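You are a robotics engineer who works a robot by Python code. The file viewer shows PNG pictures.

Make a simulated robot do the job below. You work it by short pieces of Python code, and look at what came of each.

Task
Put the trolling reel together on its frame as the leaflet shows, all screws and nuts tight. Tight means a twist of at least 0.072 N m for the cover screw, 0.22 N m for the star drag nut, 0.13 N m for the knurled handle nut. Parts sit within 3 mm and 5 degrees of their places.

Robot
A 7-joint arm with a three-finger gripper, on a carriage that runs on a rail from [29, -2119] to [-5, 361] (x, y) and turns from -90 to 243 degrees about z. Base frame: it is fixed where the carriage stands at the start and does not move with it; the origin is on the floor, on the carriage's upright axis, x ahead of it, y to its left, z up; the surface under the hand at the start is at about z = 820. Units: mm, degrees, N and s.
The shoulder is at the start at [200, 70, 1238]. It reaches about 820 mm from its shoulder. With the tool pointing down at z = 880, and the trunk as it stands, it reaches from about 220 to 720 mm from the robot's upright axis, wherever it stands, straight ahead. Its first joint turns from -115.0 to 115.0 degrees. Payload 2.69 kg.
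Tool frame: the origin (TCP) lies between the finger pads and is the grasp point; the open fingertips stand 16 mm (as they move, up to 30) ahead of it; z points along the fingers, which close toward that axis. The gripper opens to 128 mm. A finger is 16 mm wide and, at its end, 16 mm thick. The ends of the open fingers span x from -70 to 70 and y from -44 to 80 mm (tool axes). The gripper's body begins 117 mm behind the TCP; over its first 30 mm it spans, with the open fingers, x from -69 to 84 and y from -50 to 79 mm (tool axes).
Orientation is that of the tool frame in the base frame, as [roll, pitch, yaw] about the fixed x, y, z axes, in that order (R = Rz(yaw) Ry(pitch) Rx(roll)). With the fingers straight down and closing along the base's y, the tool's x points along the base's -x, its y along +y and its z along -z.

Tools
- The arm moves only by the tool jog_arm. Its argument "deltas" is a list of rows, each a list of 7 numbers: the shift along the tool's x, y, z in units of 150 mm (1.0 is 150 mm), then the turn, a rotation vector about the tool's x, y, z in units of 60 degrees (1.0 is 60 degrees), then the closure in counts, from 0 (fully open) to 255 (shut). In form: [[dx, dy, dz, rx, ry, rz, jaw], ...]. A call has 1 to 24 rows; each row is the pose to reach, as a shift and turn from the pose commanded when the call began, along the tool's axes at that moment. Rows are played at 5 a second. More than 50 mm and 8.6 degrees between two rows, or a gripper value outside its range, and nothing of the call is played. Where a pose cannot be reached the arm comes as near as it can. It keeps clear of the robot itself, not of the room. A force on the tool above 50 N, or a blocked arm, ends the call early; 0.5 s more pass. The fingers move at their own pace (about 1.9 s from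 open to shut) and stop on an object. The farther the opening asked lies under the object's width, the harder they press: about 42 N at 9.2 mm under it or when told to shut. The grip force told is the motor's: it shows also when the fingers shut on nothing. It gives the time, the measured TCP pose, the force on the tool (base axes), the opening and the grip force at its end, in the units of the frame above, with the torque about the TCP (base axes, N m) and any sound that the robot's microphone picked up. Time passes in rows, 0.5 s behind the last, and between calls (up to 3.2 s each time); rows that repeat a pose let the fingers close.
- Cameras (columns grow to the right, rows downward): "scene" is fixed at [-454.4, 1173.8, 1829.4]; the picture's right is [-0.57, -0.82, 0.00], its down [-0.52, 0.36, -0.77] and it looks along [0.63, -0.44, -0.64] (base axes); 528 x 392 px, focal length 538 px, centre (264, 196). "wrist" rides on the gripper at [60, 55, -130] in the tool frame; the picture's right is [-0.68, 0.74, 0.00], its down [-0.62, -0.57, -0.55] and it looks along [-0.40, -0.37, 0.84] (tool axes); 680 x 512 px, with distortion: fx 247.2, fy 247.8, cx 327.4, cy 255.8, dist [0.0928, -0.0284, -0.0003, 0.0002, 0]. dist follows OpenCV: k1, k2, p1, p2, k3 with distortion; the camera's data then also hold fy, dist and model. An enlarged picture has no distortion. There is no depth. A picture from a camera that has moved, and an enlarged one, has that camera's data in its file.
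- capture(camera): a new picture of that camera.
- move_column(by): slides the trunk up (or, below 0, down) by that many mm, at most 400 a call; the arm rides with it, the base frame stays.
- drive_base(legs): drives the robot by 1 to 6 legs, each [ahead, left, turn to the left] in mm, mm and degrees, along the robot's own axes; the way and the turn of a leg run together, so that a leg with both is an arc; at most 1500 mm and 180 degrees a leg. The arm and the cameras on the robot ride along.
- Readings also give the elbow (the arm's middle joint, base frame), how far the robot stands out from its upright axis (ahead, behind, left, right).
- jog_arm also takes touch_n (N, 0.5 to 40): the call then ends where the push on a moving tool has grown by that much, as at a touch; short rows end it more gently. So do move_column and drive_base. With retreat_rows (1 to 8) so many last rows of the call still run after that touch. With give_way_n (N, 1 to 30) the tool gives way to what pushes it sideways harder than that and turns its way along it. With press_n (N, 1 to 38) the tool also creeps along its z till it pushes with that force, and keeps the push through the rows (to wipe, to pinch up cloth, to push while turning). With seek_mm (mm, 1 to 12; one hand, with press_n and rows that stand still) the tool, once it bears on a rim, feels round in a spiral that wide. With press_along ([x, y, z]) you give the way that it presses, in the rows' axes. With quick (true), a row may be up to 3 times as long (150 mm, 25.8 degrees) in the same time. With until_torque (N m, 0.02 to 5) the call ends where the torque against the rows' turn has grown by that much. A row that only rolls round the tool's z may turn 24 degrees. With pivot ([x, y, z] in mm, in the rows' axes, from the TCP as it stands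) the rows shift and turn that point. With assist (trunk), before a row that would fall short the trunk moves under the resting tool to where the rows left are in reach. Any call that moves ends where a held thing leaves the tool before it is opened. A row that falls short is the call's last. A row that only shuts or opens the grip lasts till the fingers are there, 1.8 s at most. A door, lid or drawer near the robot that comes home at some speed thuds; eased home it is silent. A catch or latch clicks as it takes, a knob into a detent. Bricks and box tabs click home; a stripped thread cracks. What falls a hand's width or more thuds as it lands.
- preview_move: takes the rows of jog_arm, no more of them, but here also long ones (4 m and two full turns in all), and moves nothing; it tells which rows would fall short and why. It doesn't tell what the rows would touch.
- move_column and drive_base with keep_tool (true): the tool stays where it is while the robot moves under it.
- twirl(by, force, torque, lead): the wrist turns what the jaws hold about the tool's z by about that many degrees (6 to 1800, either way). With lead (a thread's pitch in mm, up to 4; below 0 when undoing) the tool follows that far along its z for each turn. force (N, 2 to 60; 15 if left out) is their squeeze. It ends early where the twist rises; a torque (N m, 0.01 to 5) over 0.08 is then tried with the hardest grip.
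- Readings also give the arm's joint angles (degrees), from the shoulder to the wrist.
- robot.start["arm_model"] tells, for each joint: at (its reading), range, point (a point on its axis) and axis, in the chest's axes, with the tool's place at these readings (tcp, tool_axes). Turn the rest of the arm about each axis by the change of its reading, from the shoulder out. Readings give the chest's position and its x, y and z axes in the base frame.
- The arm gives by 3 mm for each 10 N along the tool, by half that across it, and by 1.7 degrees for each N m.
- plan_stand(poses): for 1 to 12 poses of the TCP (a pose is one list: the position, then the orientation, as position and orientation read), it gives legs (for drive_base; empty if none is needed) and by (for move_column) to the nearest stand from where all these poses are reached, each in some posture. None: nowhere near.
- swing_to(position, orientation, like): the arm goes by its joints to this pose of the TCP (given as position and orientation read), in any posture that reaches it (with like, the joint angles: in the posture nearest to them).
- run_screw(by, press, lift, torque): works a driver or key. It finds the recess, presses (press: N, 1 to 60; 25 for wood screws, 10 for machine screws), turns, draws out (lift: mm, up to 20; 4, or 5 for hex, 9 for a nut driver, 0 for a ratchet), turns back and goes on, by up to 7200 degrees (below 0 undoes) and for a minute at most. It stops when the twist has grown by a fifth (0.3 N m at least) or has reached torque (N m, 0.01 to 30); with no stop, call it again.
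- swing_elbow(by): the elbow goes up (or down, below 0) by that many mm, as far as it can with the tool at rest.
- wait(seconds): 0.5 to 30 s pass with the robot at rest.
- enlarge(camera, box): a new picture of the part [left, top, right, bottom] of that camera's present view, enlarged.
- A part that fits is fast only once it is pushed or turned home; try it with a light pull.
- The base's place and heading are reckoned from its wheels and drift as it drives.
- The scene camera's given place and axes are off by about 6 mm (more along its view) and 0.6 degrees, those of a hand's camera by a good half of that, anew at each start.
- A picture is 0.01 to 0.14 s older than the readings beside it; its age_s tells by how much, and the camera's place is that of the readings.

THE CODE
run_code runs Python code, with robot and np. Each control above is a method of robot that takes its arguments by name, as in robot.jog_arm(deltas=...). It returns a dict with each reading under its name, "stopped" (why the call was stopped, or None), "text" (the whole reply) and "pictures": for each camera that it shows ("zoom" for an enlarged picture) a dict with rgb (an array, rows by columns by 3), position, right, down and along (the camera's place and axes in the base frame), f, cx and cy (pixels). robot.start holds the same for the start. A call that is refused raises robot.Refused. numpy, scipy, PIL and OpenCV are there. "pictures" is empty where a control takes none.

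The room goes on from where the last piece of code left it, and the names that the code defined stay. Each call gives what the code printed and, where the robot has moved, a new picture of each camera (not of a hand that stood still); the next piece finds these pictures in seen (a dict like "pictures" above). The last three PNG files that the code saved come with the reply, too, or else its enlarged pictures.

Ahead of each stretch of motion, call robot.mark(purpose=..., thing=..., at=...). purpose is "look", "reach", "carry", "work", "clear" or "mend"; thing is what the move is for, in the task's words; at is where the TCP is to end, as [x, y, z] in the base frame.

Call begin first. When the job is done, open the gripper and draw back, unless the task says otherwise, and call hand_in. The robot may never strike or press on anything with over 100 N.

Request:
begin()

```text
The code runs in /workdir/runs/start0.
time_s: 0.0
position: [506.8, 306.0, 1185.8]
orientation: [179.9, 0.0, 180.0]
wrist_force: [1.0, -1.1, 0.9]
torque: [0.0, 0.01, -0.01]
gripper_width: 128.1
grasp_force: 0.1
joint angles: [-26.6, -10.9, 25.1, 82.6, -25.0, 85.9, 12.5]
elbow: [322.7, 161.5, 1503.1]
trunk travel left (down, up): [-875.0, 115.0]
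robot x, y, heading: [-2.7, 1.3, -0.4]
stands out: [587.0, 219.0, 573.0, 2330.0]
chest position: [0.3, 0.6, 1257.9]
chest axes: [[1.0, 0.0, 0.0], [0.0, 1.0, 0.0], [0.0, 0.0, 1.0]]
at 0 s; pictures: scene, wrist
```

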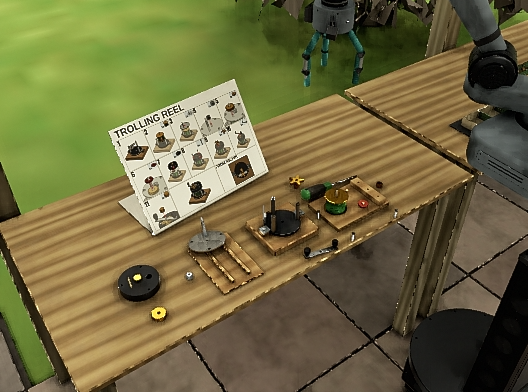

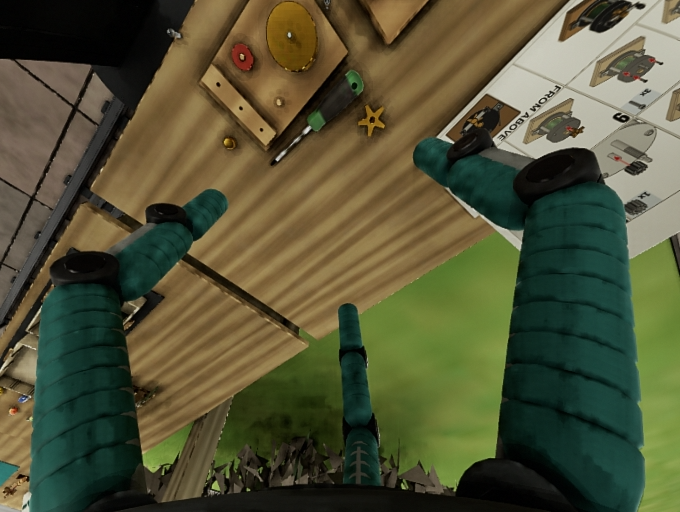

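```python
import numpy as np, cv2, os
from PIL import Image
print(robot.start.keys())
for k,v in robot.start.items():
    if k!='pictures': print(k, v)
for c,p in robot.start['pictures'].items():
    print(c,{k:(v if k!='rgb' else v.shape) for k,v in p.items()})
r=robot.enlarge(camera='scene', box=[100,70,280,240])
print(r['text'])
z=r['pictures']['zoom']; print({k:(v if k!='rgb' else v.shape) for k,v in z.items()})
Image.fromarray(z['rgb']).save('leaf.png')
r=robot.enlarge(camera='scene', box=[235,155,405,275]);Image.fromarray(r['pictures']['zoom']['rgb']).save('parts1.png')
r=robot.enlarge(camera='scene', box=[105,205,275,335]);Image.fromarray(r['pictures']['zoom']['rgb']).save('parts2.png')
```

```text
dict_keys(['stopped', 'text', 'time_s', 'position', 'orientation', 'wrist_force', 'torque', 'gripper_width', 'grasp_force', 'joint angles', 'elbow', 'trunk travel left (down, up)', 'robot x, y, heading', 'stands out', 'chest position', 'chest axes', 'pictures', 'arm_model'])
stopped None
text time_s: 0.0
position: [506.8, 306.0, 1185.8]
orientation: [179.9, 0.0, 180.0]
wrist_force: [1.0, -1.1, 0.9]
torque: [0.0, 0.01, -0.01]
gripper_width: 128.1
grasp_force: 0.1
joint angles: [-26.6, -10.9, 25.1, 82.6, -25.0, 85.9, 12.5]
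elbow: [322.7, 161.5, 1503.1]
trunk travel left (down, up): [-875.0, 115.0]
robot x, y, heading: [-2.7, 1.3, -0.4]
stands out: [587.0, 219.0, 573.0, 2330.0]
chest position: [0.3, 0.6, 1257.9]
chest axes: [[1.0, 0.0, 0.0], [0.0, 1.0, 0.0], [0.0, 0.0, 1.0]]
time_s 0.0
position [506.8, 306.0, 1185.8]
orientation [179.9, 0.0, 180.0]
wrist_force [1.0, -1.1, 0.9]
torque [0.0, 0.01, -0.01]
gripper_width 128.1
grasp_force 0.1
joint angles [-26.6, -10.9, 25.1, 82.6, -25.0, 85.9, 12.5]
elbow [322.7, 161.5, 1503.1]
trunk travel left (down, up) [-875.0, 115.0]
robot x, y, heading [-2.7, 1.3, -0.4]
stands out [587.0, 219.0, 573.0, 2330.0]
chest position [0.3, 0.6, 1257.9]
chest axes [[1.0, 0.0, 0.0], [0.0, 1.0, 0.0], [0.0, 0.0, 1.0]]
arm_model {'at': [-26.59, -10.9, 25.09, 82.57, -24.98, 85.93, 12.51], 'range': [[-112.0, 112.0], [-135.0, 135.0], [-18.0, 155.0], [2.0, 147.0], [-164.0, 164.0], [-164.0, 164.0], [-172.0, 172.0]], 'point': [[60.0, 0.0, -100.0], [200.4, 70.3, -20.0], [200.4, 70.3, 0.0], [322.3, 163.7, 245.2], [387.1, 213.5, 256.0], [507.0, 305.4, 208.0], [507.0, 305.4, 138.0]], 'axis': [[0.0, 0.0, -1.0], [0.0, 0.0, -1.0], [-0.6086, 0.7935, 0.0], [-0.6086, 0.7935, 0.0], [0.7561, 0.5799, -0.3033], [-0.1875, 0.8454, -0.5002], [0.0, 0.0, -1.0]], 'slides': [False, False, False, False, False, False, False], 'tcp': [507.0, 305.4, -72.0], 'tool_axes': [[-1.0, 0.0, 0.0], [0.0, 1.0, 0.0], [0.0, 0.0, -1.0]]}
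scene {'position': array([-454.4, 1173.8, 1829.4]), 'right': array([-0.5693, -0.8222,  0.    ]), 'down': array([-0.5243,  0.363 , -0.7703]), 'along': array([ 0.6333, -0.4385, -0.6377]), 'f': 538.5, 'cx': 264.0, 'cy': 196.0, 'age_s': 0.02, 'rgb': (392, 528, 3)}
wrist {'position': array([ 447.1,  359.2, 1315.4]), 'right': array([6.773e-01, 7.357e-01, 6.000e-04]), 'down': array([ 0.6147, -0.5664,  0.5488]), 'along': array([ 0.4041, -0.3713, -0.8359]), 'f': 247.2, 'cx': 327.4, 'cy': 255.8, 'fy': 247.8, 'dist': array([ 0.0928, -0.0284, -0.0003,  0.0002,  0.    ]), 'model': 'radial', 'age_s': 0.034, 'rgb': (512, 680, 3)}
2.31 times; it has an f, cx and cy of its own
{'position': array([-454.4, 1173.8, 1829.4]), 'right': array([-0.5693, -0.8222,  0.    ]), 'down': array([-0.5243,  0.363 , -0.7703]), 'along': array([ 0.6333, -0.4385, -0.6377]), 'f': 1241.7, 'cx': 434.6, 'cy': 290.5, 'age_s': 0.02, 'rgb': (392, 528, 3)}
at 0 s; pictures: leaf.png, parts1.png, parts2.png
```

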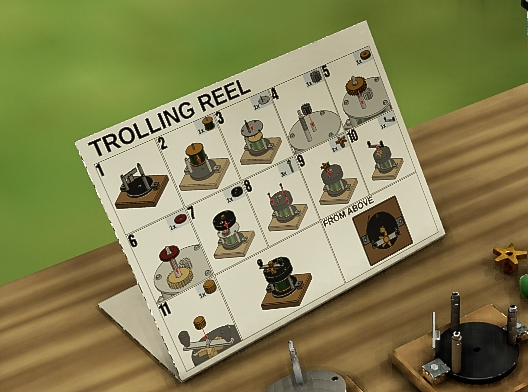

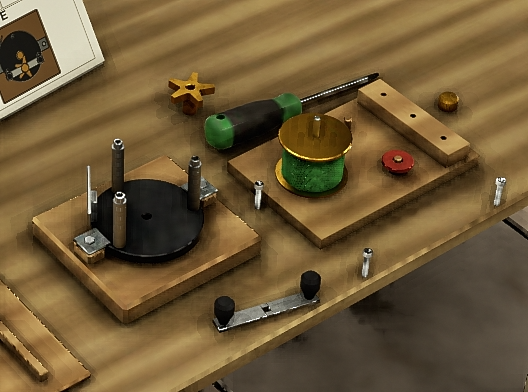

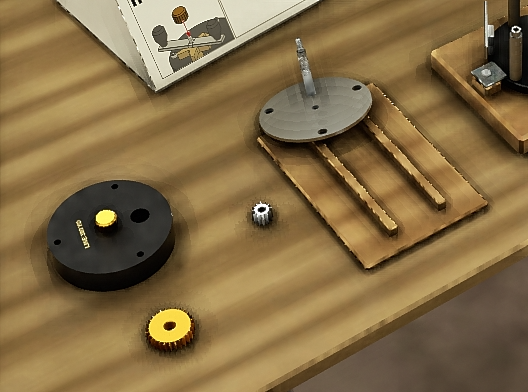

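```python
def zoom(cam, box):
    r=robot.enlarge(camera=cam, box=[int(b) for b in box]); return r['pictures']['zoom']
def save(img,name,scale=1):
    im=Image.fromarray(img)
    if scale!=1: im=im.resize((int(im.width*scale),int(im.height*scale)),Image.LANCZOS)
    im.save(name)
# mosaic of the scene camera at 6x
def mosaic(cam,l,t,r_,b):
    W,H=(528,392) if cam=='scene' else (680,512)
    base=robot.start['pictures'][cam]
    S=6
    out=np.zeros(((b-t)*S,(r_-l)*S,3),np.uint8)
    w,h=W//S,H//S
    for y in range(t,b,h-4):
        for x in range(l,r_,w-4):
            z=zoom(cam,[x,y,x+w,y+h])
            s=z['f']/base['f']
            # map zoom px -> mosaic px
            A=np.array([[S/s,0,(base['cx']-l-z['cx']/s)*S],[0,S/s,(base['cy']-t-z['cy']/s)*S]])
            im=cv2.warpAffine(z['rgb'],A,(out.shape[1],out.shape[0]),flags=cv2.INTER_CUBIC)
            m=cv2.warpAffine(np.ones(z['rgb'].shape[:2],np.uint8),A,(out.shape[1],out.shape[0]),flags=cv2.INTER_NEAREST)
            m=cv2.erode(m,np.ones((5,5),np.uint8))
            out[m>0]=im[m>0]
    return out
M=mosaic('scene',100,70,280,245)
save(M,'leafM.png',1.5)
```

```text
at 0 s; pictures: leafM.png
```

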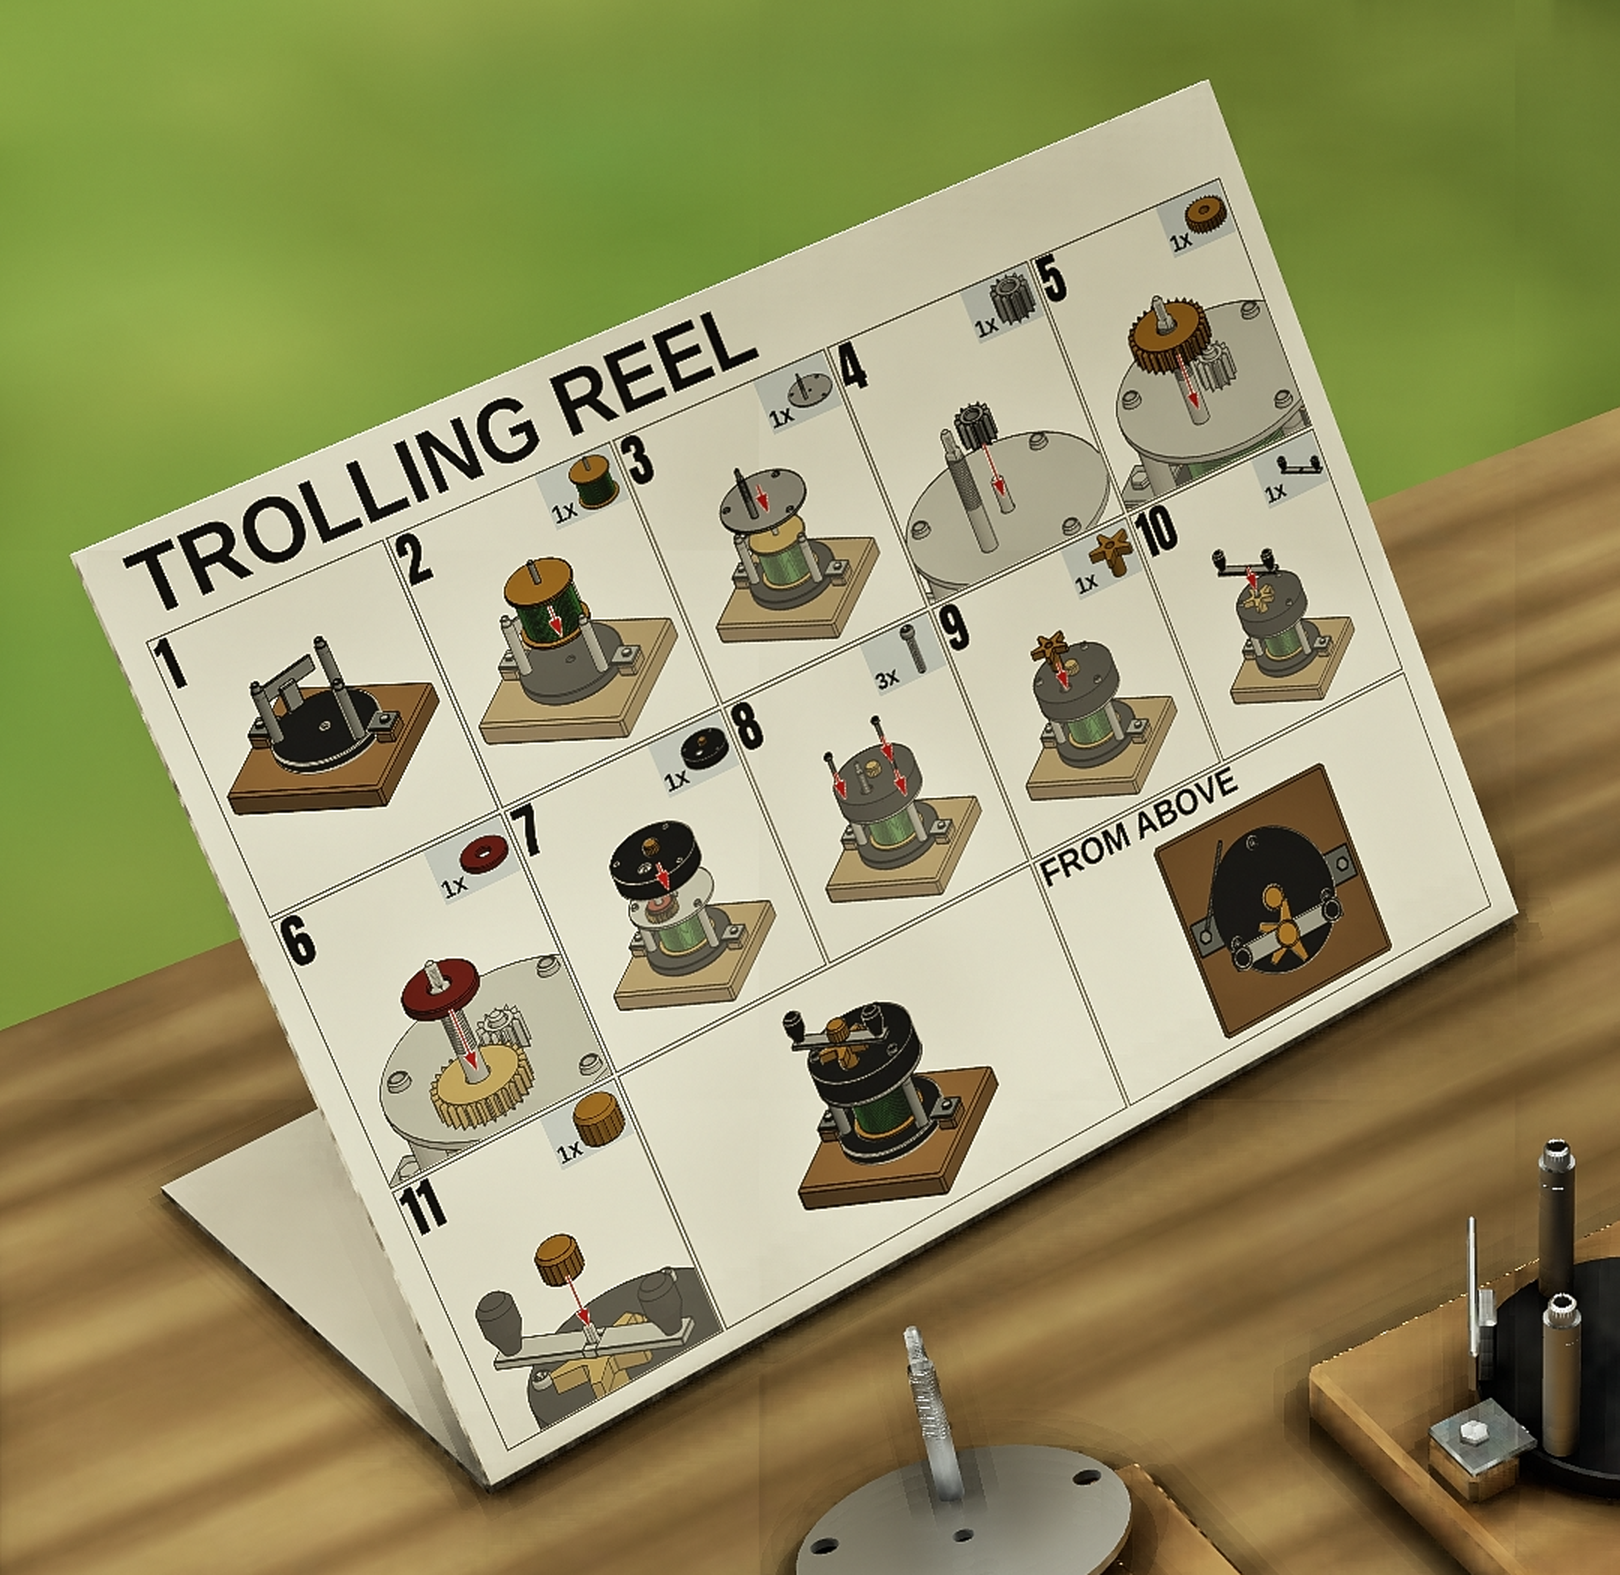

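```python
M1=mosaic('scene',235,165,410,275); save(M1,'p1.png',1.5)
M2=mosaic('scene',110,205,275,330); save(M2,'p2.png',1.5)
z=zoom('wrist',[160,0,420,190]); save(z['rgb'],'w1.png',2)
print({k:(v if k!='rgb' else v.shape) for k,v in z.items()})
```

```text
{'position': array([ 447.1,  359.2, 1315.4]), 'right': array([6.773e-01, 7.357e-01, 6.000e-04]), 'down': array([ 0.6147, -0.5664,  0.5488]), 'along': array([ 0.4041, -0.3713, -0.8359]), 'f': 666.8, 'cx': 434.7, 'cy': 665.1, 'age_s': 0.034, 'rgb': (513, 680, 3)}
at 0 s; pictures: p1.png, p2.png, w1.png
```

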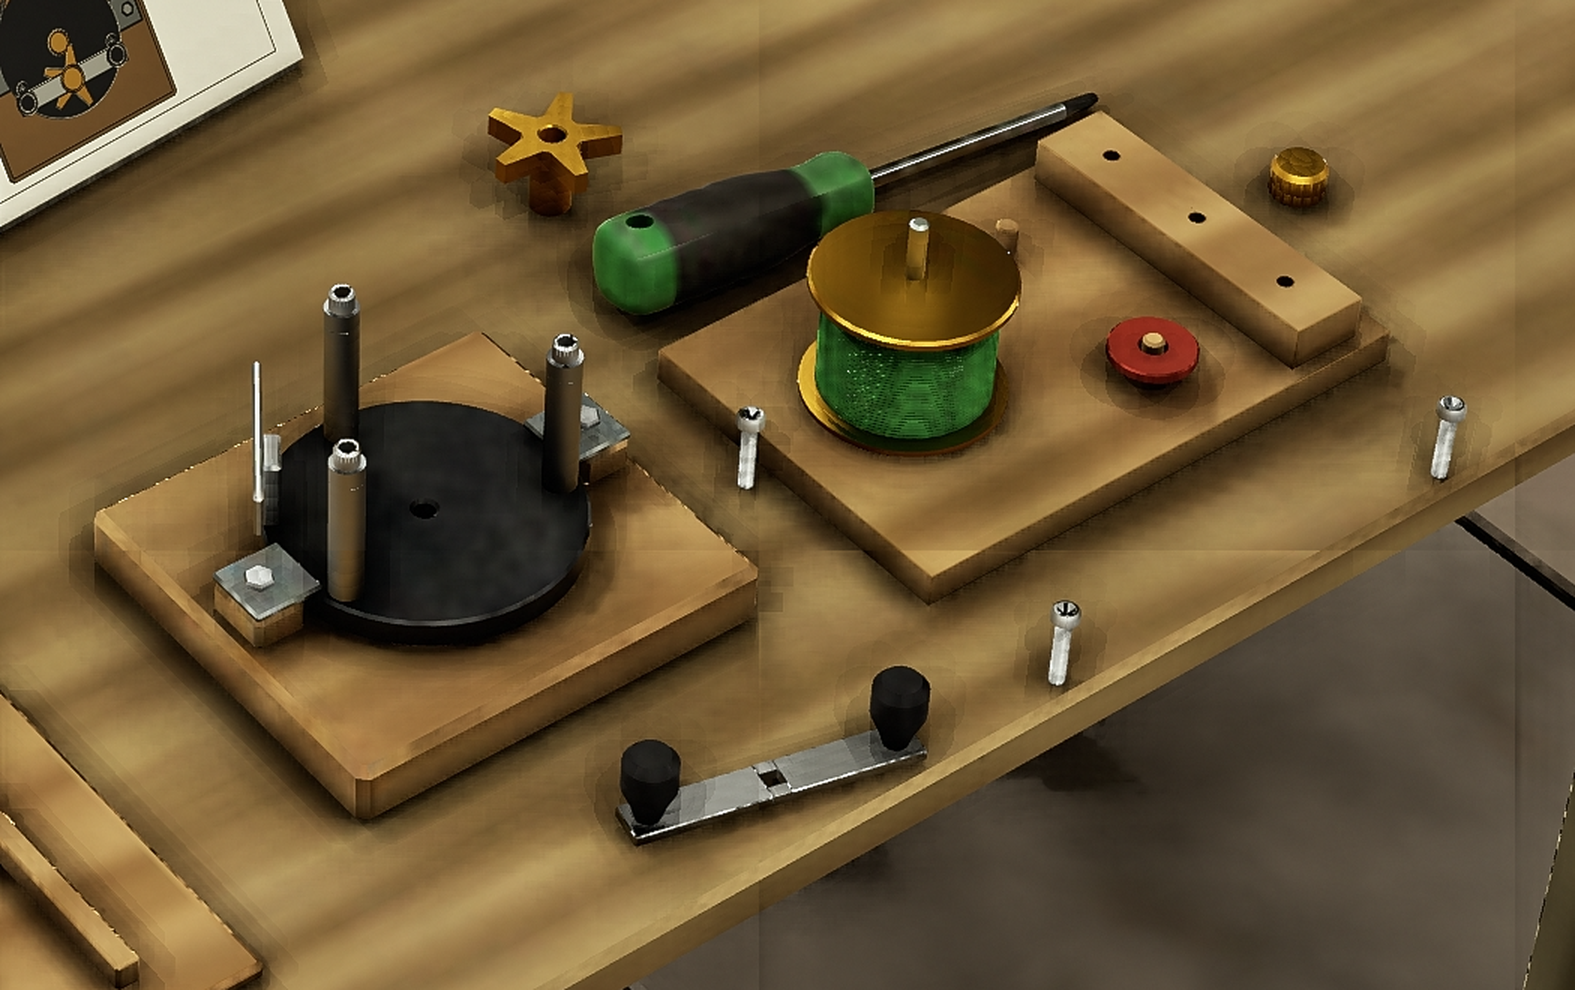

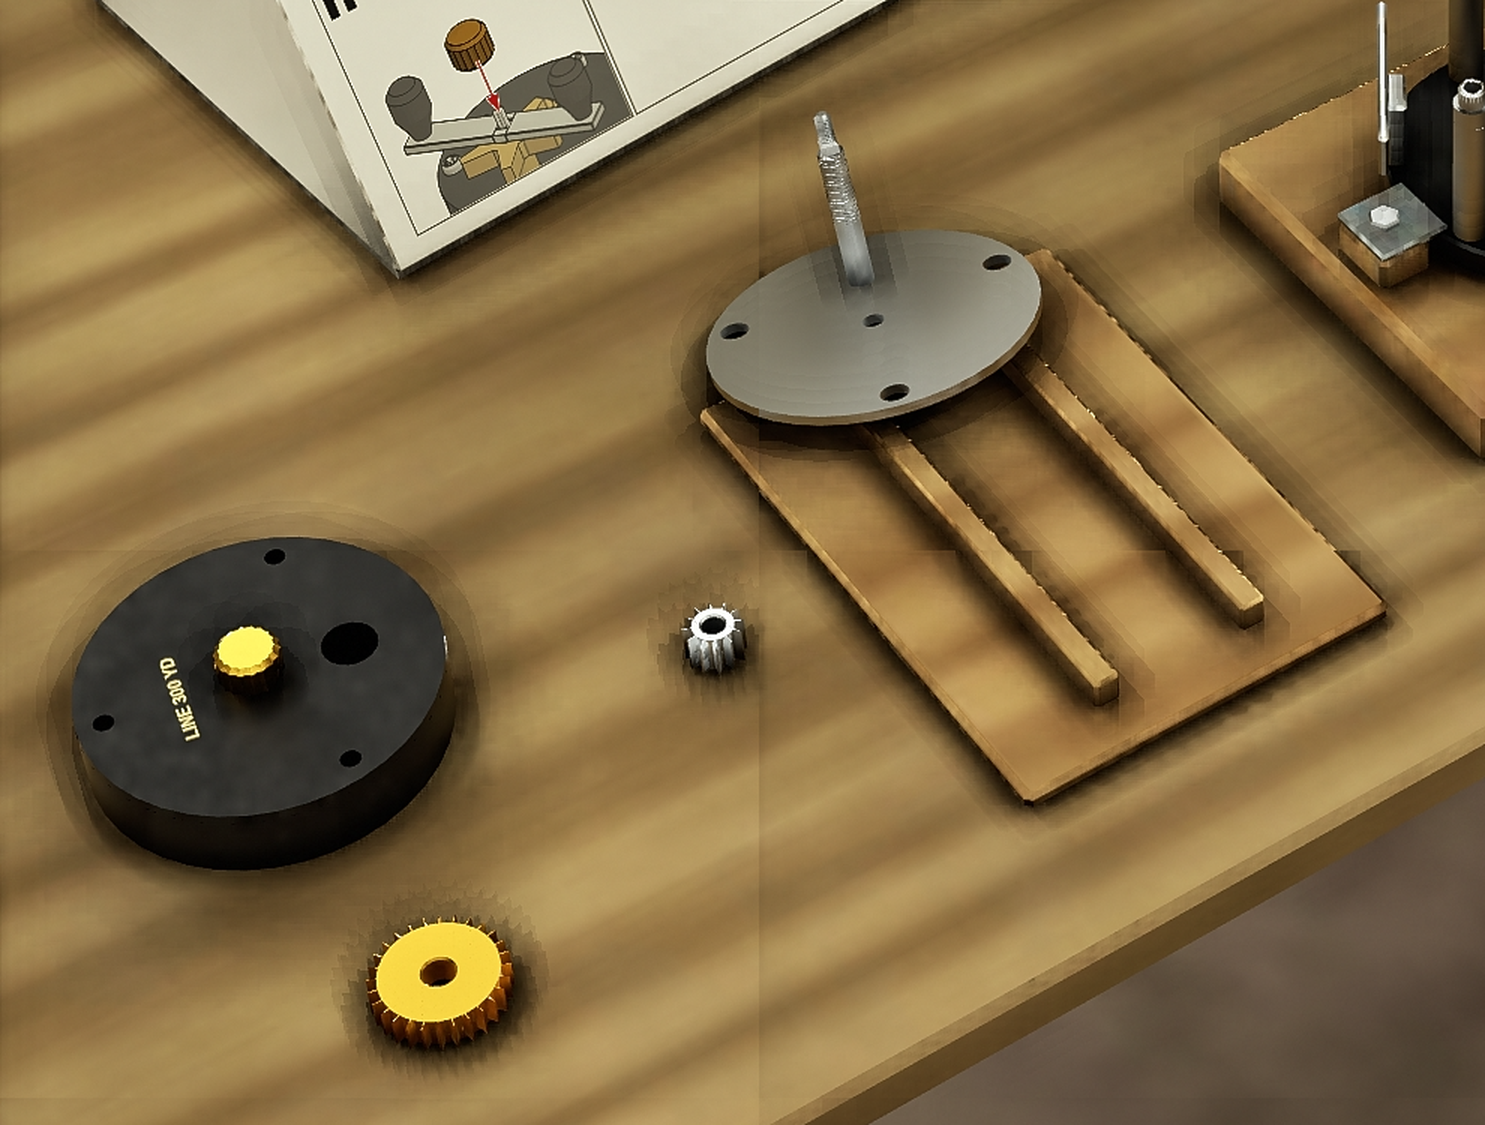

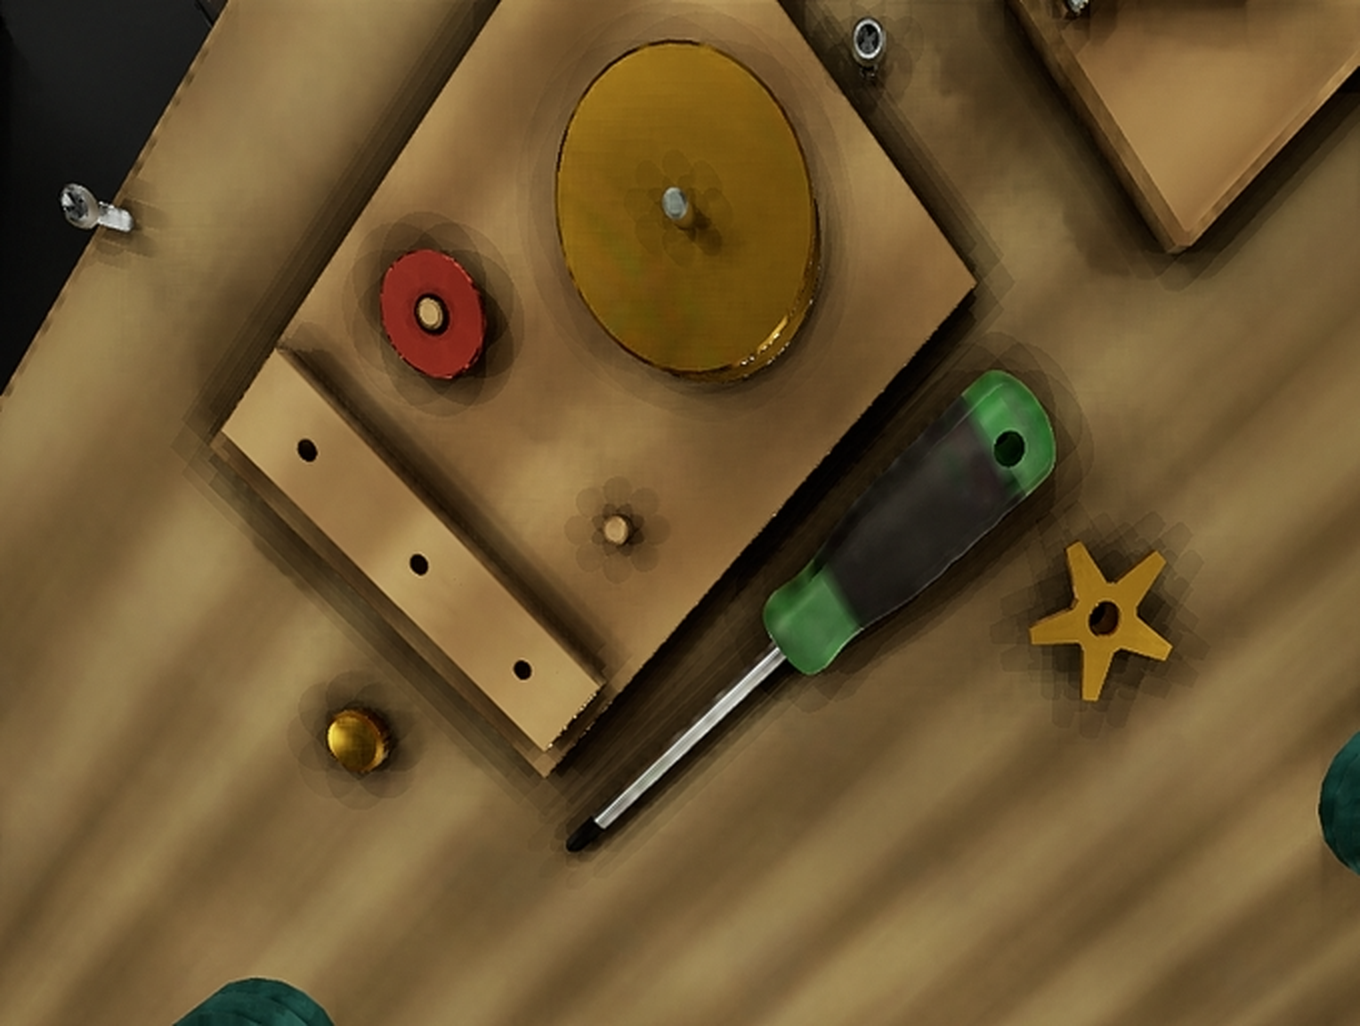

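```python
import time
from scipy.spatial.transform import Rotation as Rot
np.set_printoptions(precision=2,suppress=True,linewidth=160)
SC={k:v for k,v in robot.start['pictures']['scene'].items()}
def ray(c,u,v):
    if 'dist' in c and c.get('dist') is not None:
        K=np.array([[c['f'],0,c['cx']],[0,c['fy'],c['cy']],[0,0,1]])
        x,y=cv2.undistortPoints(np.array([[[u,v]]],float),K,np.array(c['dist']))[0,0]
    else:
        x,y=(u-c['cx'])/c['f'],(v-c['cy'])/c['f']
    d=np.array(c['right'])*x+np.array(c['down'])*y+np.array(c['along'])
    return np.array(c['position'],float),d/np.linalg.norm(d)
def tri(rs):
    A=np.zeros((3,3));b=np.zeros(3)
    for o,d in rs:
        P=np.eye(3)-np.outer(d,d);A+=P;b+=P@o
    p=np.linalg.solve(A,b)
    return p,[float(np.linalg.norm(np.cross(p-o,d))) for o,d in rs]
def onz(r,z):
    o,d=r;return o+d*(z-o[2])/d[2]
W0=dict(z)
def s1(x,y): return (235+x/9,165+y/9)
def s2(x,y): return (110+x/9,205+y/9)
pts={'spooltop':((918,224),(675,203)),'wpeg':((1153,341),(429,313)),'epeg':((1006,226),(616,529)),
'h1':((1111,155),(522,670)),'h2':((1197,217),(419,564)),'h3':((1285,281),(307,450)),'star':((552,134),(1103,618)),
'nut':((1299,162),(352,739)),'scrA':((751,413),(868,40)),'scrC':((1451,404),(76,204)),'tip':((1097,98),(570,848)),
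'hang':((639,220),(1009,449)),'bc':((659,349),(975,286)),'fbc':((478,333),(1180,245)),'scrCfoot':((1441,476),(127,220))}
for k,(a,b) in pts.items():
    p,e=tri([ray(SC,*s1(*a)),ray(W0,b[0]/2,b[1]/2)]);print(k,p,np.round(e,1))
G=mosaic('scene',290,0,380,100); save(G,'g.png',1.5)
```

```text
spooltop [377.14 357.43 900.37] [2.4 2.4]
wpeg [337.87 289.08 847.45] [2.6 2.6]
epeg [407.69 288.43 847.23] [2.7 2.7]
h1 [413.32 238.23 849.93] [2.7 2.7]
h2 [373.49 237.71 849.84] [2.9 2.9]
h3 [333.75 237.14 849.74] [2.9 2.9]
star [525.14 382.2  852.17] [2.4 2.4]
nut [387.28 176.4  835.69] [2.8 2.8]
scrA [380.28 416.8  851.59] [2.8 2.8]
scrC [260.22 238.51 851.21] [2.9 2.9]
tip [459.29 200.05 827.64] [3.2 3.2]
hang [471.82 388.18 853.86] [2.5 2.5]
bc [436.28 406.93 833.49] [2.7 2.7]
fbc [468.3  454.18 840.86] [2.2 2.2]
scrCfoot [259.64 237.89 821.47] [3.6 3.6]
at 0 s; pictures: g.png
```

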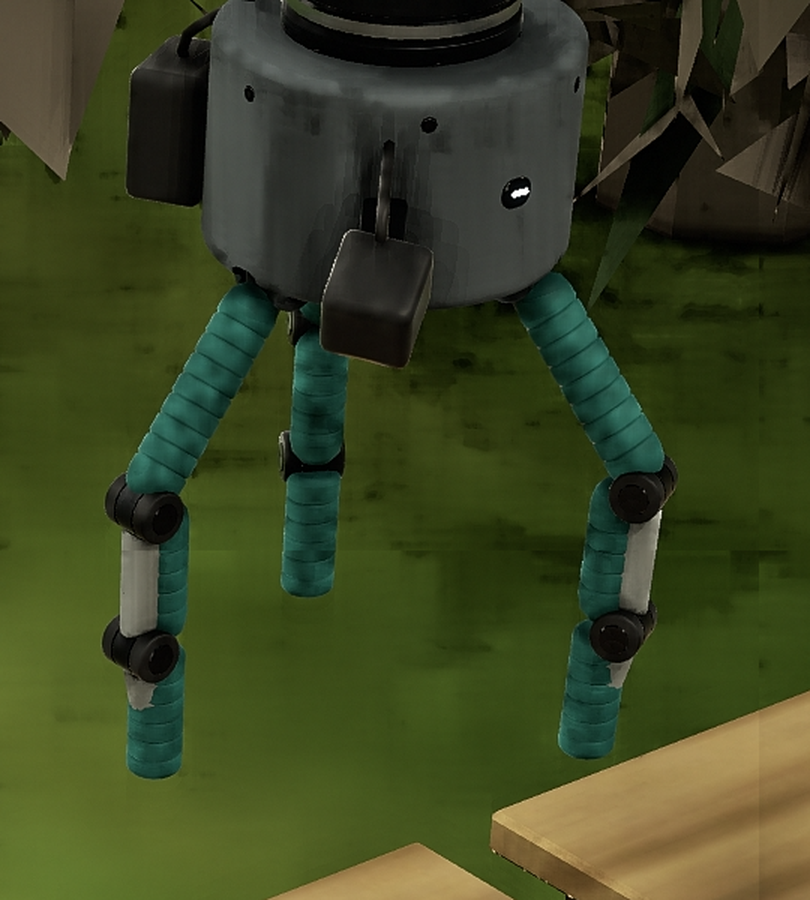

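```python
def S1(x,y,z): return onz(ray(SC,*s1(x,y)),z)
def S2(x,y,z): return onz(ray(SC,*s2(x,y)),z)
print('frame hole',S1(424,509,850))
for nm,a in dict(pA=(342,291),pB=(565,341),pC=(347,446)).items(): print(nm,[S1(*a,z) for z in (900,910,920)])
for nm,a in dict(pAf=(342,435),pBf=(561,485),pCf=(346,592)).items(): print(nm,S1(*a,850))
print('board',S1(96,515,840),S1(365,779,840),S1(757,572,840),S1(365,818,820))
print('scrB foot',S1(1057,682,820),'scrA foot',S1(746,486,820), 'scrC', S1(1441,476,820))
print('handle',S1(772,777,824),S1(648,815,824),S1(898,742,824))
print('plate',S2(873,320,842),S2(734,330,842),S2(996,262,842),S2(895,392,842),S2(860,278,842))
print('pinion',S2(712,624,834),'gear',S2(438,970,830),'cover',S2(275,556,845),S2(103,722,845),S2(350,758,845),S2(349,643,845))
print('leaflet',[onz(ray(SC,100+x/9,70+y/9),820) for x,y in [(490,1490),(1516,915),(162,1190)]])
# rectify leaflet
src=np.float32([[71,555],[1209,80],[1516,915],[490,1490]])/1.5
Wd,Hd=1680,1188
H=cv2.getPerspectiveTransform(src,np.float32([[0,0],[Wd,0],[Wd,Hd],[0,Hd]]))
L=cv2.warpPerspective(M,H,(Wd,Hd),flags=cv2.INTER_CUBIC); save(L,'leafR.png')
poses=[[377,357,890,180,0,180],[400,515,900,180,0,180],[400,515,1030,180,0,180],[470,700,860,180,0,180],[470,890,860,180,0,180],[370,900,850,180,0,180],[260,238,870,180,0,180],[387,176,850,180,0,180],[525,382,870,180,0,180],[280,490,850,180,0,180]]
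print(robot.plan_stand(poses=poses)['text'])
```

```text
frame hole [401.55 521.71 850.  ]
pA [array([450.12, 517.96, 900.  ]), array([440.39, 525.02, 910.  ]), array([430.66, 532.08, 920.  ])]
pB [array([393.66, 477.09, 900.  ]), array([384.54, 484.59, 910.  ]), array([375.41, 492.08, 920.  ])]
pC [array([392.29, 557.34, 900.  ]), array([383.18, 563.98, 910.  ]), array([374.07, 570.61, 920.  ])]
pAf [442.82 522.5  850.  ]
pBf [386.71 481.42 850.  ]
pCf [385.39 561.93 850.  ]
board [464.58 598.17 840.  ] [327.82 596.17 840.  ] [331.23 449.83 840.  ] [330.9  593.62 820.  ]
scrB foot [259.33 392.24 820.  ] scrA foot [379.39 413.25 820.  ] scrC [259.83 232.42 820.  ]
handle [274.07 489.52 824.  ] [282.52 528.46 824.  ] [264.2  450.25 824.  ]
plate [460.85 721.32 842.  ] [480.19 756.51 842.  ] [461.38 679.33 842.  ] [431.79 730.88 842.  ] [478.27 715.64 842.  ]
pinion [390.25 813.54 834.  ] gear [329.18 926.72 830.  ] cover [471.32 904.29 845.  ] [442.29 967.1  845.  ] [393.62 918.58 845.  ] [430.64 901.34 845.  ]
leaflet [array([578.74, 818.24, 820.  ]), array([637.71, 400.81, 820.  ]), array([765.73, 843.81, 820.  ])]
legs: [[-5.0, 358.5, 0.0], [0.0, 0.0, 30.0]]
by: 0.0
at 0 s; pictures: scene, wrist, leafR.png
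```

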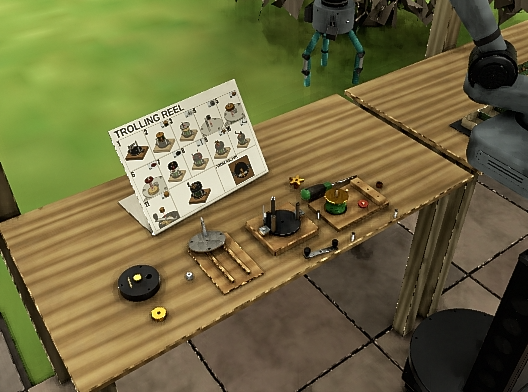

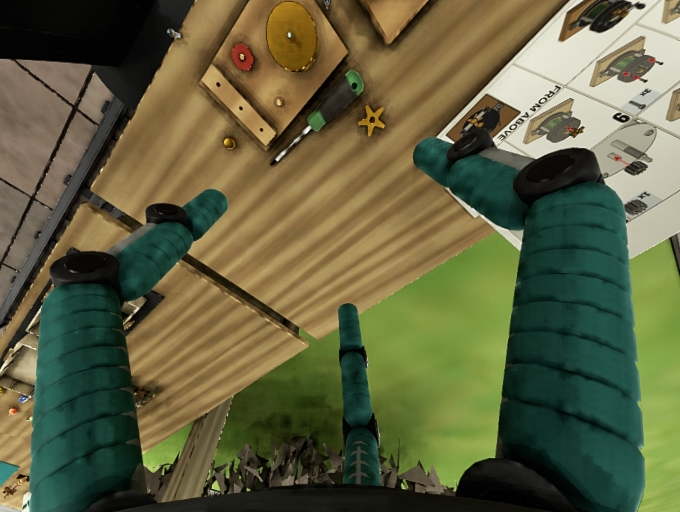

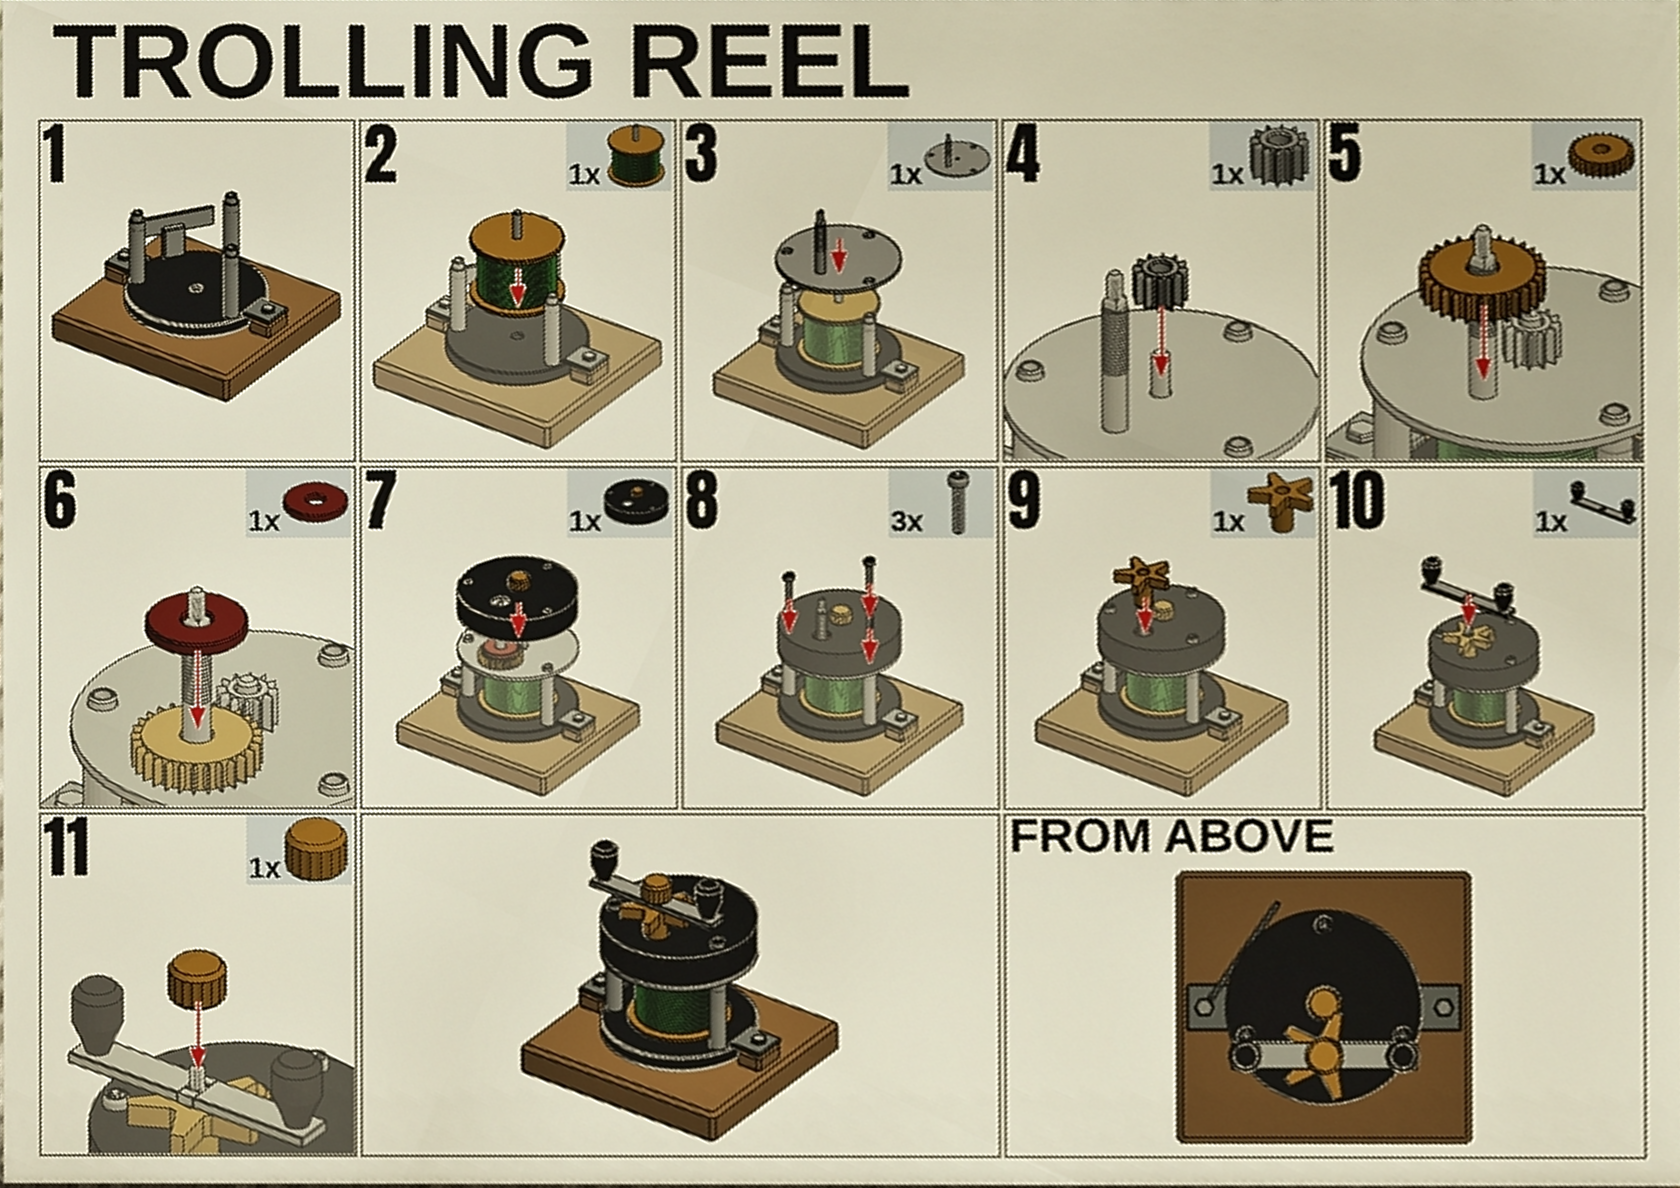

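```python
import pickle
LOG=[]
def Rof(o): return Rot.from_euler('xyz',o,degrees=True).as_matrix()
ST={}
def upd(r,pr=True):
    if 'position' in r:
        ST['p']=np.array(r['position'],float);ST['R']=Rof(r['orientation']);ST['r']=r
        LOG.append({k:v for k,v in r.items() if k!='pictures'})
    if pr:
        t=r['text'].split('\n')
        print(' | '.join(l for l in t if not l.startswith(('elbow','stands out','chest','robot x','trunk'))))
    return r
robot.mark(purpose='reach',thing='spool',at=[377,357,905])
r=upd(robot.drive_base(legs=[[-5.0,358.5,0.0],[0,0,30.0]],keep_tool=True))
print(r['text'])
```

```text
time_s: 12.4 | position: [506.8, 311.3, 1185.2] | orientation: [-180.0, -0.1, -179.4] | wrist_force: [-0.7, -0.3, 0.0] | torque: [0.0, 0.03, 0.01] | gripper_width: 128.1 | grasp_force: 0.1 | joint angles: [34.0, 9.4, 10.5, 104.9, -21.5, 76.4, -34.9]
time_s: 12.4
position: [506.8, 311.3, 1185.2]
orientation: [-180.0, -0.1, -179.4]
wrist_force: [-0.7, -0.3, 0.0]
torque: [0.0, 0.03, 0.01]
gripper_width: 128.1
grasp_force: 0.1
joint angles: [34.0, 9.4, 10.5, 104.9, -21.5, 76.4, -34.9]
elbow: [289.0, 361.7, 1533.5]
trunk travel left (down, up): [-875.0, 115.0]
robot x, y, heading: [-4.3, 355.2, 30.4]
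stands out: [488.0, 1440.0, 262.0, 2394.0]
chest position: [-6.1, 358.8, 1257.7]
chest axes: [[0.8612, 0.5083, 0.0001], [-0.5083, 0.8612, -0.0001], [-0.0001, 0.0, 1.0]]
at 12 s; pictures: scene, wrist
```

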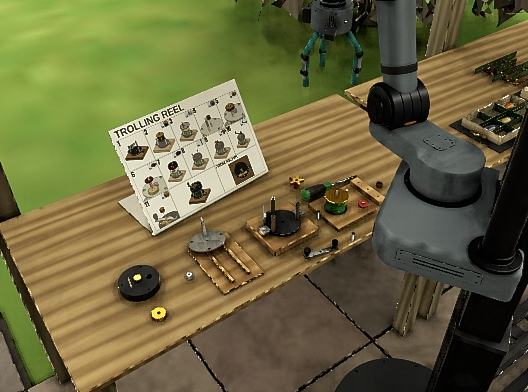

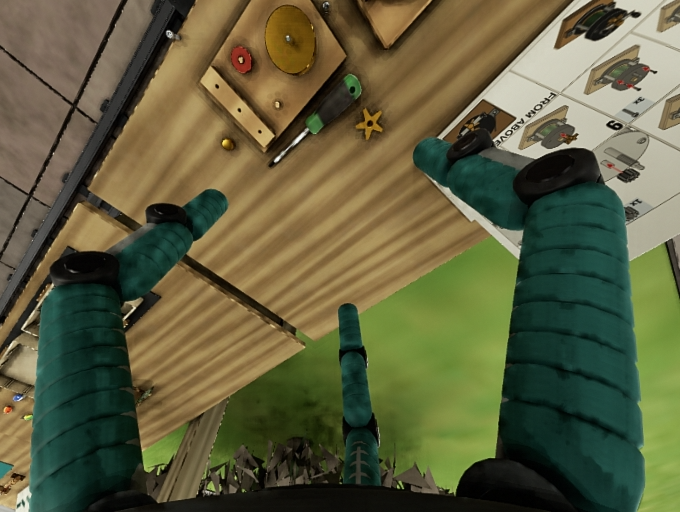

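```python
from scipy.optimize import least_squares
from scipy import ndimage as ndi
VIEWS={}
# hand-eye: nominal from start
w=robot.start['pictures']['wrist'];R0=Rof(robot.start['orientation']);p0=np.array(robot.start['position'])
print('nominal',R0.T@(w['position']-p0),R0.T@np.array([w['right'],w['down'],w['along']]).T)
w=seen['wrist'];print('now',ST['R'].T@(w['position']-ST['p']),ST['R'].T@np.array([w['right'],w['down'],w['along']]).T)
t0=time.time()
def fullview(name,cam='wrist',S=6,box=None):
    """tiles at S x over box (raw pixels)"""
    W,H=(680,512) if cam=='wrist' else (528,392)
    l,t,r_,b=box if box is not None else (0,0,W,H)
    l=max(0,l);t=max(0,t);r_=min(W,r_);b=min(H,b)
    w,h=W//S,H//S
    nx=max(1,int(np.ceil((r_-l-w)/(w-10)))+1);ny=max(1,int(np.ceil((b-t-h)/(h-10)))+1)
    xs=np.linspace(l,r_-w,nx) if nx>1 else [np.clip((l+r_-w)/2,0,W-w)]
    ys=np.linspace(t,b-h,ny) if ny>1 else [np.clip((t+b-h)/2,0,H-h)]
    v=VIEWS.setdefault(name,dict(cam=cam,tiles=[],p=ST['p'].copy(),R=ST['R'].copy(),w=ST['r']['gripper_width'],q=ST['r']['joint angles']))
    for y in ys:
        for x in xs:
            z=zoom(cam,[x,y,x+w,y+h]);v['tiles'].append(z)
    z=v['tiles'][-1]
    v['cp']=np.array(z['position'],float);U,_,Vt=np.linalg.svd(np.array([z['right'],z['down'],z['along']]).T);v['cR']=U@Vt
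    return v
v=fullview('v0')
print(len(v['tiles']),time.time()-t0)
print([(round(z['f']),round(z['cx']),round(z['cy'])) for z in v['tiles'][:10]])
print(set((tuple(z['position']),tuple(z['along'])) for z in v['tiles']))
```

```text
nominal [  59.7    53.43 -129.51] [[-0.68 -0.61 -0.4 ]
 [ 0.74 -0.57 -0.37]
 [ 0.   -0.55  0.84]]
now [  59.47   53.52 -130.7 ] [[-0.68 -0.62 -0.4 ]
 [ 0.74 -0.57 -0.37]
 [ 0.   -0.55  0.84]]
49 35.471439838409424
[(1502, 1891, 1474), (1594, 1406, 1539), (1561, 831, 1525), (1546, 268, 1519), (1569, -302, 1528), (1596, -870, 1536), (1404, -1264, 1409), (1588, 1966, 1107), (1557, 1392, 1103), (1539, 832, 1107)]
{((np.float64(447.0), np.float64(364.2), np.float64(1316.0)), (np.float64(0.4058), np.float64(-0.3658), np.float64(-0.8376)))}
at 12 s; pictures: 081_zoom.png, 082_zoom.png, 083_zoom.png
```

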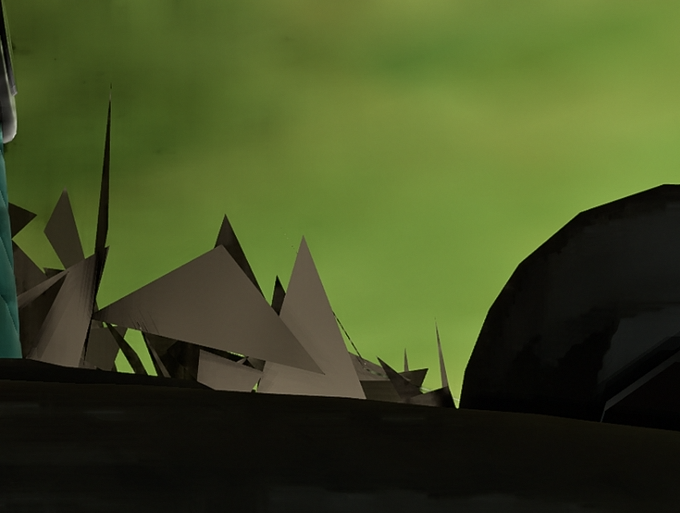

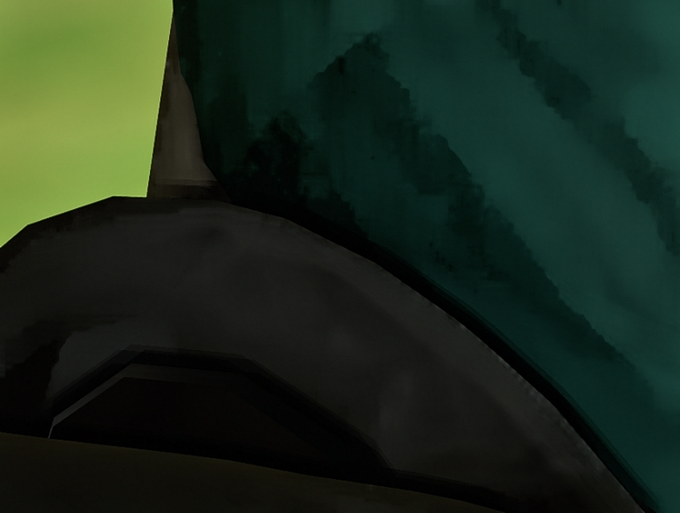

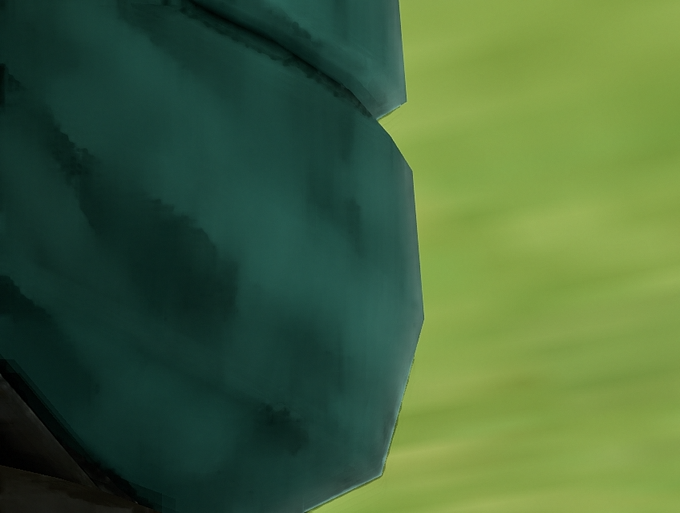

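```python
HE=dict(dr=np.zeros(3),dt=np.zeros(3))   # correction in camera frame
SCc=dict(dr=np.zeros(3),dt=np.zeros(3))
def campose(v,he=None):
    he=he or (HE if v['cam']=='wrist' else SCc)
    return v['cp']+v['cR']@he['dt'], v['cR']@Rot.from_rotvec(he['dr']).as_matrix()
def sample(v,xn,yn,interp=cv2.INTER_CUBIC):
    """sample normalised image coords from the tiles"""
    out=np.zeros(xn.shape+(3,),np.uint8);best=np.full(xn.shape,-1.0)
    for z in v['tiles']:
        h,w=z['rgb'].shape[:2]
        u=xn*z['f']+z['cx']-PO;vv=yn*z['f']+z['cy']-PO
        m=np.minimum(np.minimum(u,w-1-u),np.minimum(vv,h-1-vv))
        sc=np.where(m>1,np.minimum(m,60)/60*0.1+z['f']/1000,-2)
        k=sc>best
        if k.any():
            im=cv2.remap(z['rgb'],u.astype(np.float32),vv.astype(np.float32),interp)
            out[k]=im[k];best[k]=sc[k]
    return out
PO=0.5
def nproj(v,P,he=None):
    c,R=campose(v,he);q=(np.asarray(P,float)-c)@R
    return q[...,0]/q[...,2],q[...,1]/q[...,2]
def nray(v,x,y,he=None):
    c,R=campose(v,he);d=R@np.array([x,y,1.0]);return c,d/np.linalg.norm(d)
class VV:
    """virtual picture; pix->normalised coords by homography"""
    def __init__(s,v,Hm,N,Nh=None):
        s.v=v;s.H=Hm;Nh=Nh or N
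        g=np.stack(list(np.meshgrid(np.arange(N),np.arange(Nh)))+[np.ones((Nh,N))],-1)@Hm.T
        s.img=sample(v,g[...,0]/g[...,2],g[...,1]/g[...,2]);s.raw=s.img.copy()
    def n(s,u,w):
        g=s.H@np.array([u,w,1.0]);return g[0]/g[2],g[1]/g[2]
    def ray(s,u,w): return nray(s.v,*s.n(u,w))
    def pix(s,P):
        x,y=nproj(s.v,P);g=np.stack([x,y,np.ones_like(x)],-1)@np.linalg.inv(s.H).T;return g[...,:2]/g[...,2:]
    def draw(s,P,col=(255,0,255),closed=False,dots=False):
        q=s.pix(np.atleast_2d(P))
        if len(q)==1 or dots:
            for a in q: cv2.circle(s.img,tuple(int(round(t*16)) for t in a),20,col,-1,cv2.LINE_AA,4)
        else: cv2.polylines(s.img,[np.round(q*16).astype(np.int32)],closed,col,1,cv2.LINE_AA,4)
    def circ(s,C,r,col=(255,0,255),R=np.eye(3),n=48):
        a=np.linspace(0,2*np.pi,n,endpoint=False);s.draw(np.array(C)+r*np.c_[np.cos(a),np.sin(a),0*a]@R.T,col,dots=True) if n<40 else s.draw(np.array(C)+r*np.c_[np.cos(a),np.sin(a),0*a]@R.T,col,True)
    def gam(s,g):
        s.img=(255*(s.img/255.)**g).astype(np.uint8);return s
def persp(v,P,size,N=700,up=(0,0,1)):
    c,R=campose(v);a=np.array(P,float)-c;D=np.linalg.norm(a);a/=D
    r=np.cross(a,up);r/=np.linalg.norm(r);d=np.cross(a,r);k=size/N/D
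    return VV(v,R.T@np.c_[r*k,d*k,a-(r+d)*k*N/2],N)
def ortho(v,P,size,N=700):
    """from above: up=+x, left=+y; centre pixel N/2 is P"""
    c,R=campose(v);k=size/N;r=np.array([0,-1.,0]);d=np.array([-1.,0,0])
    o=VV(v,R.T@np.c_[r*k,d*k,np.array(P,float)-c-(r+d)*k*N/2],N);o.P=np.array(P,float);o.k=k;o.N=N
    o.w=lambda u,w:o.P+r*k*(u-N/2)+d*k*(w-N/2)
    return o
def show(ims,name='a.png',cols=None):
    ims=[i.img if hasattr(i,'img') else i for i in ims];cols=cols or len(ims)
    h=max(i.shape[0] for i in ims);w=max(i.shape[1] for i in ims);rows=-(-len(ims)//cols)
    o=np.zeros((rows*h,cols*w,3),np.uint8)
    for k,i in enumerate(ims): o[k//cols*h:k//cols*h+i.shape[0],k%cols*w:k%cols*w+i.shape[1]]=i
    Image.fromarray(o).save(name)
v=VIEWS['v0']
TC=np.array([59.6,53.5,-130.0])
ims=[]
for a in (90,210,330):
    f=72*np.array([np.cos(np.radians(a)),np.sin(np.radians(a)),0])
    P=v['p']+v['R']@(f+[0,0,0])
    o=persp(v,P,60,500).gam(0.7)
    for zz in (16,0,-15): o.circ(v['p']+v['R']@(f+[0,0,zz]),8,R=v['R'])
    ims.append(o)
show(ims)
show([ortho(v,[400,300,850],300,1200)],'b.png')
```

```text
at 12 s; pictures: a.png, b.png
```

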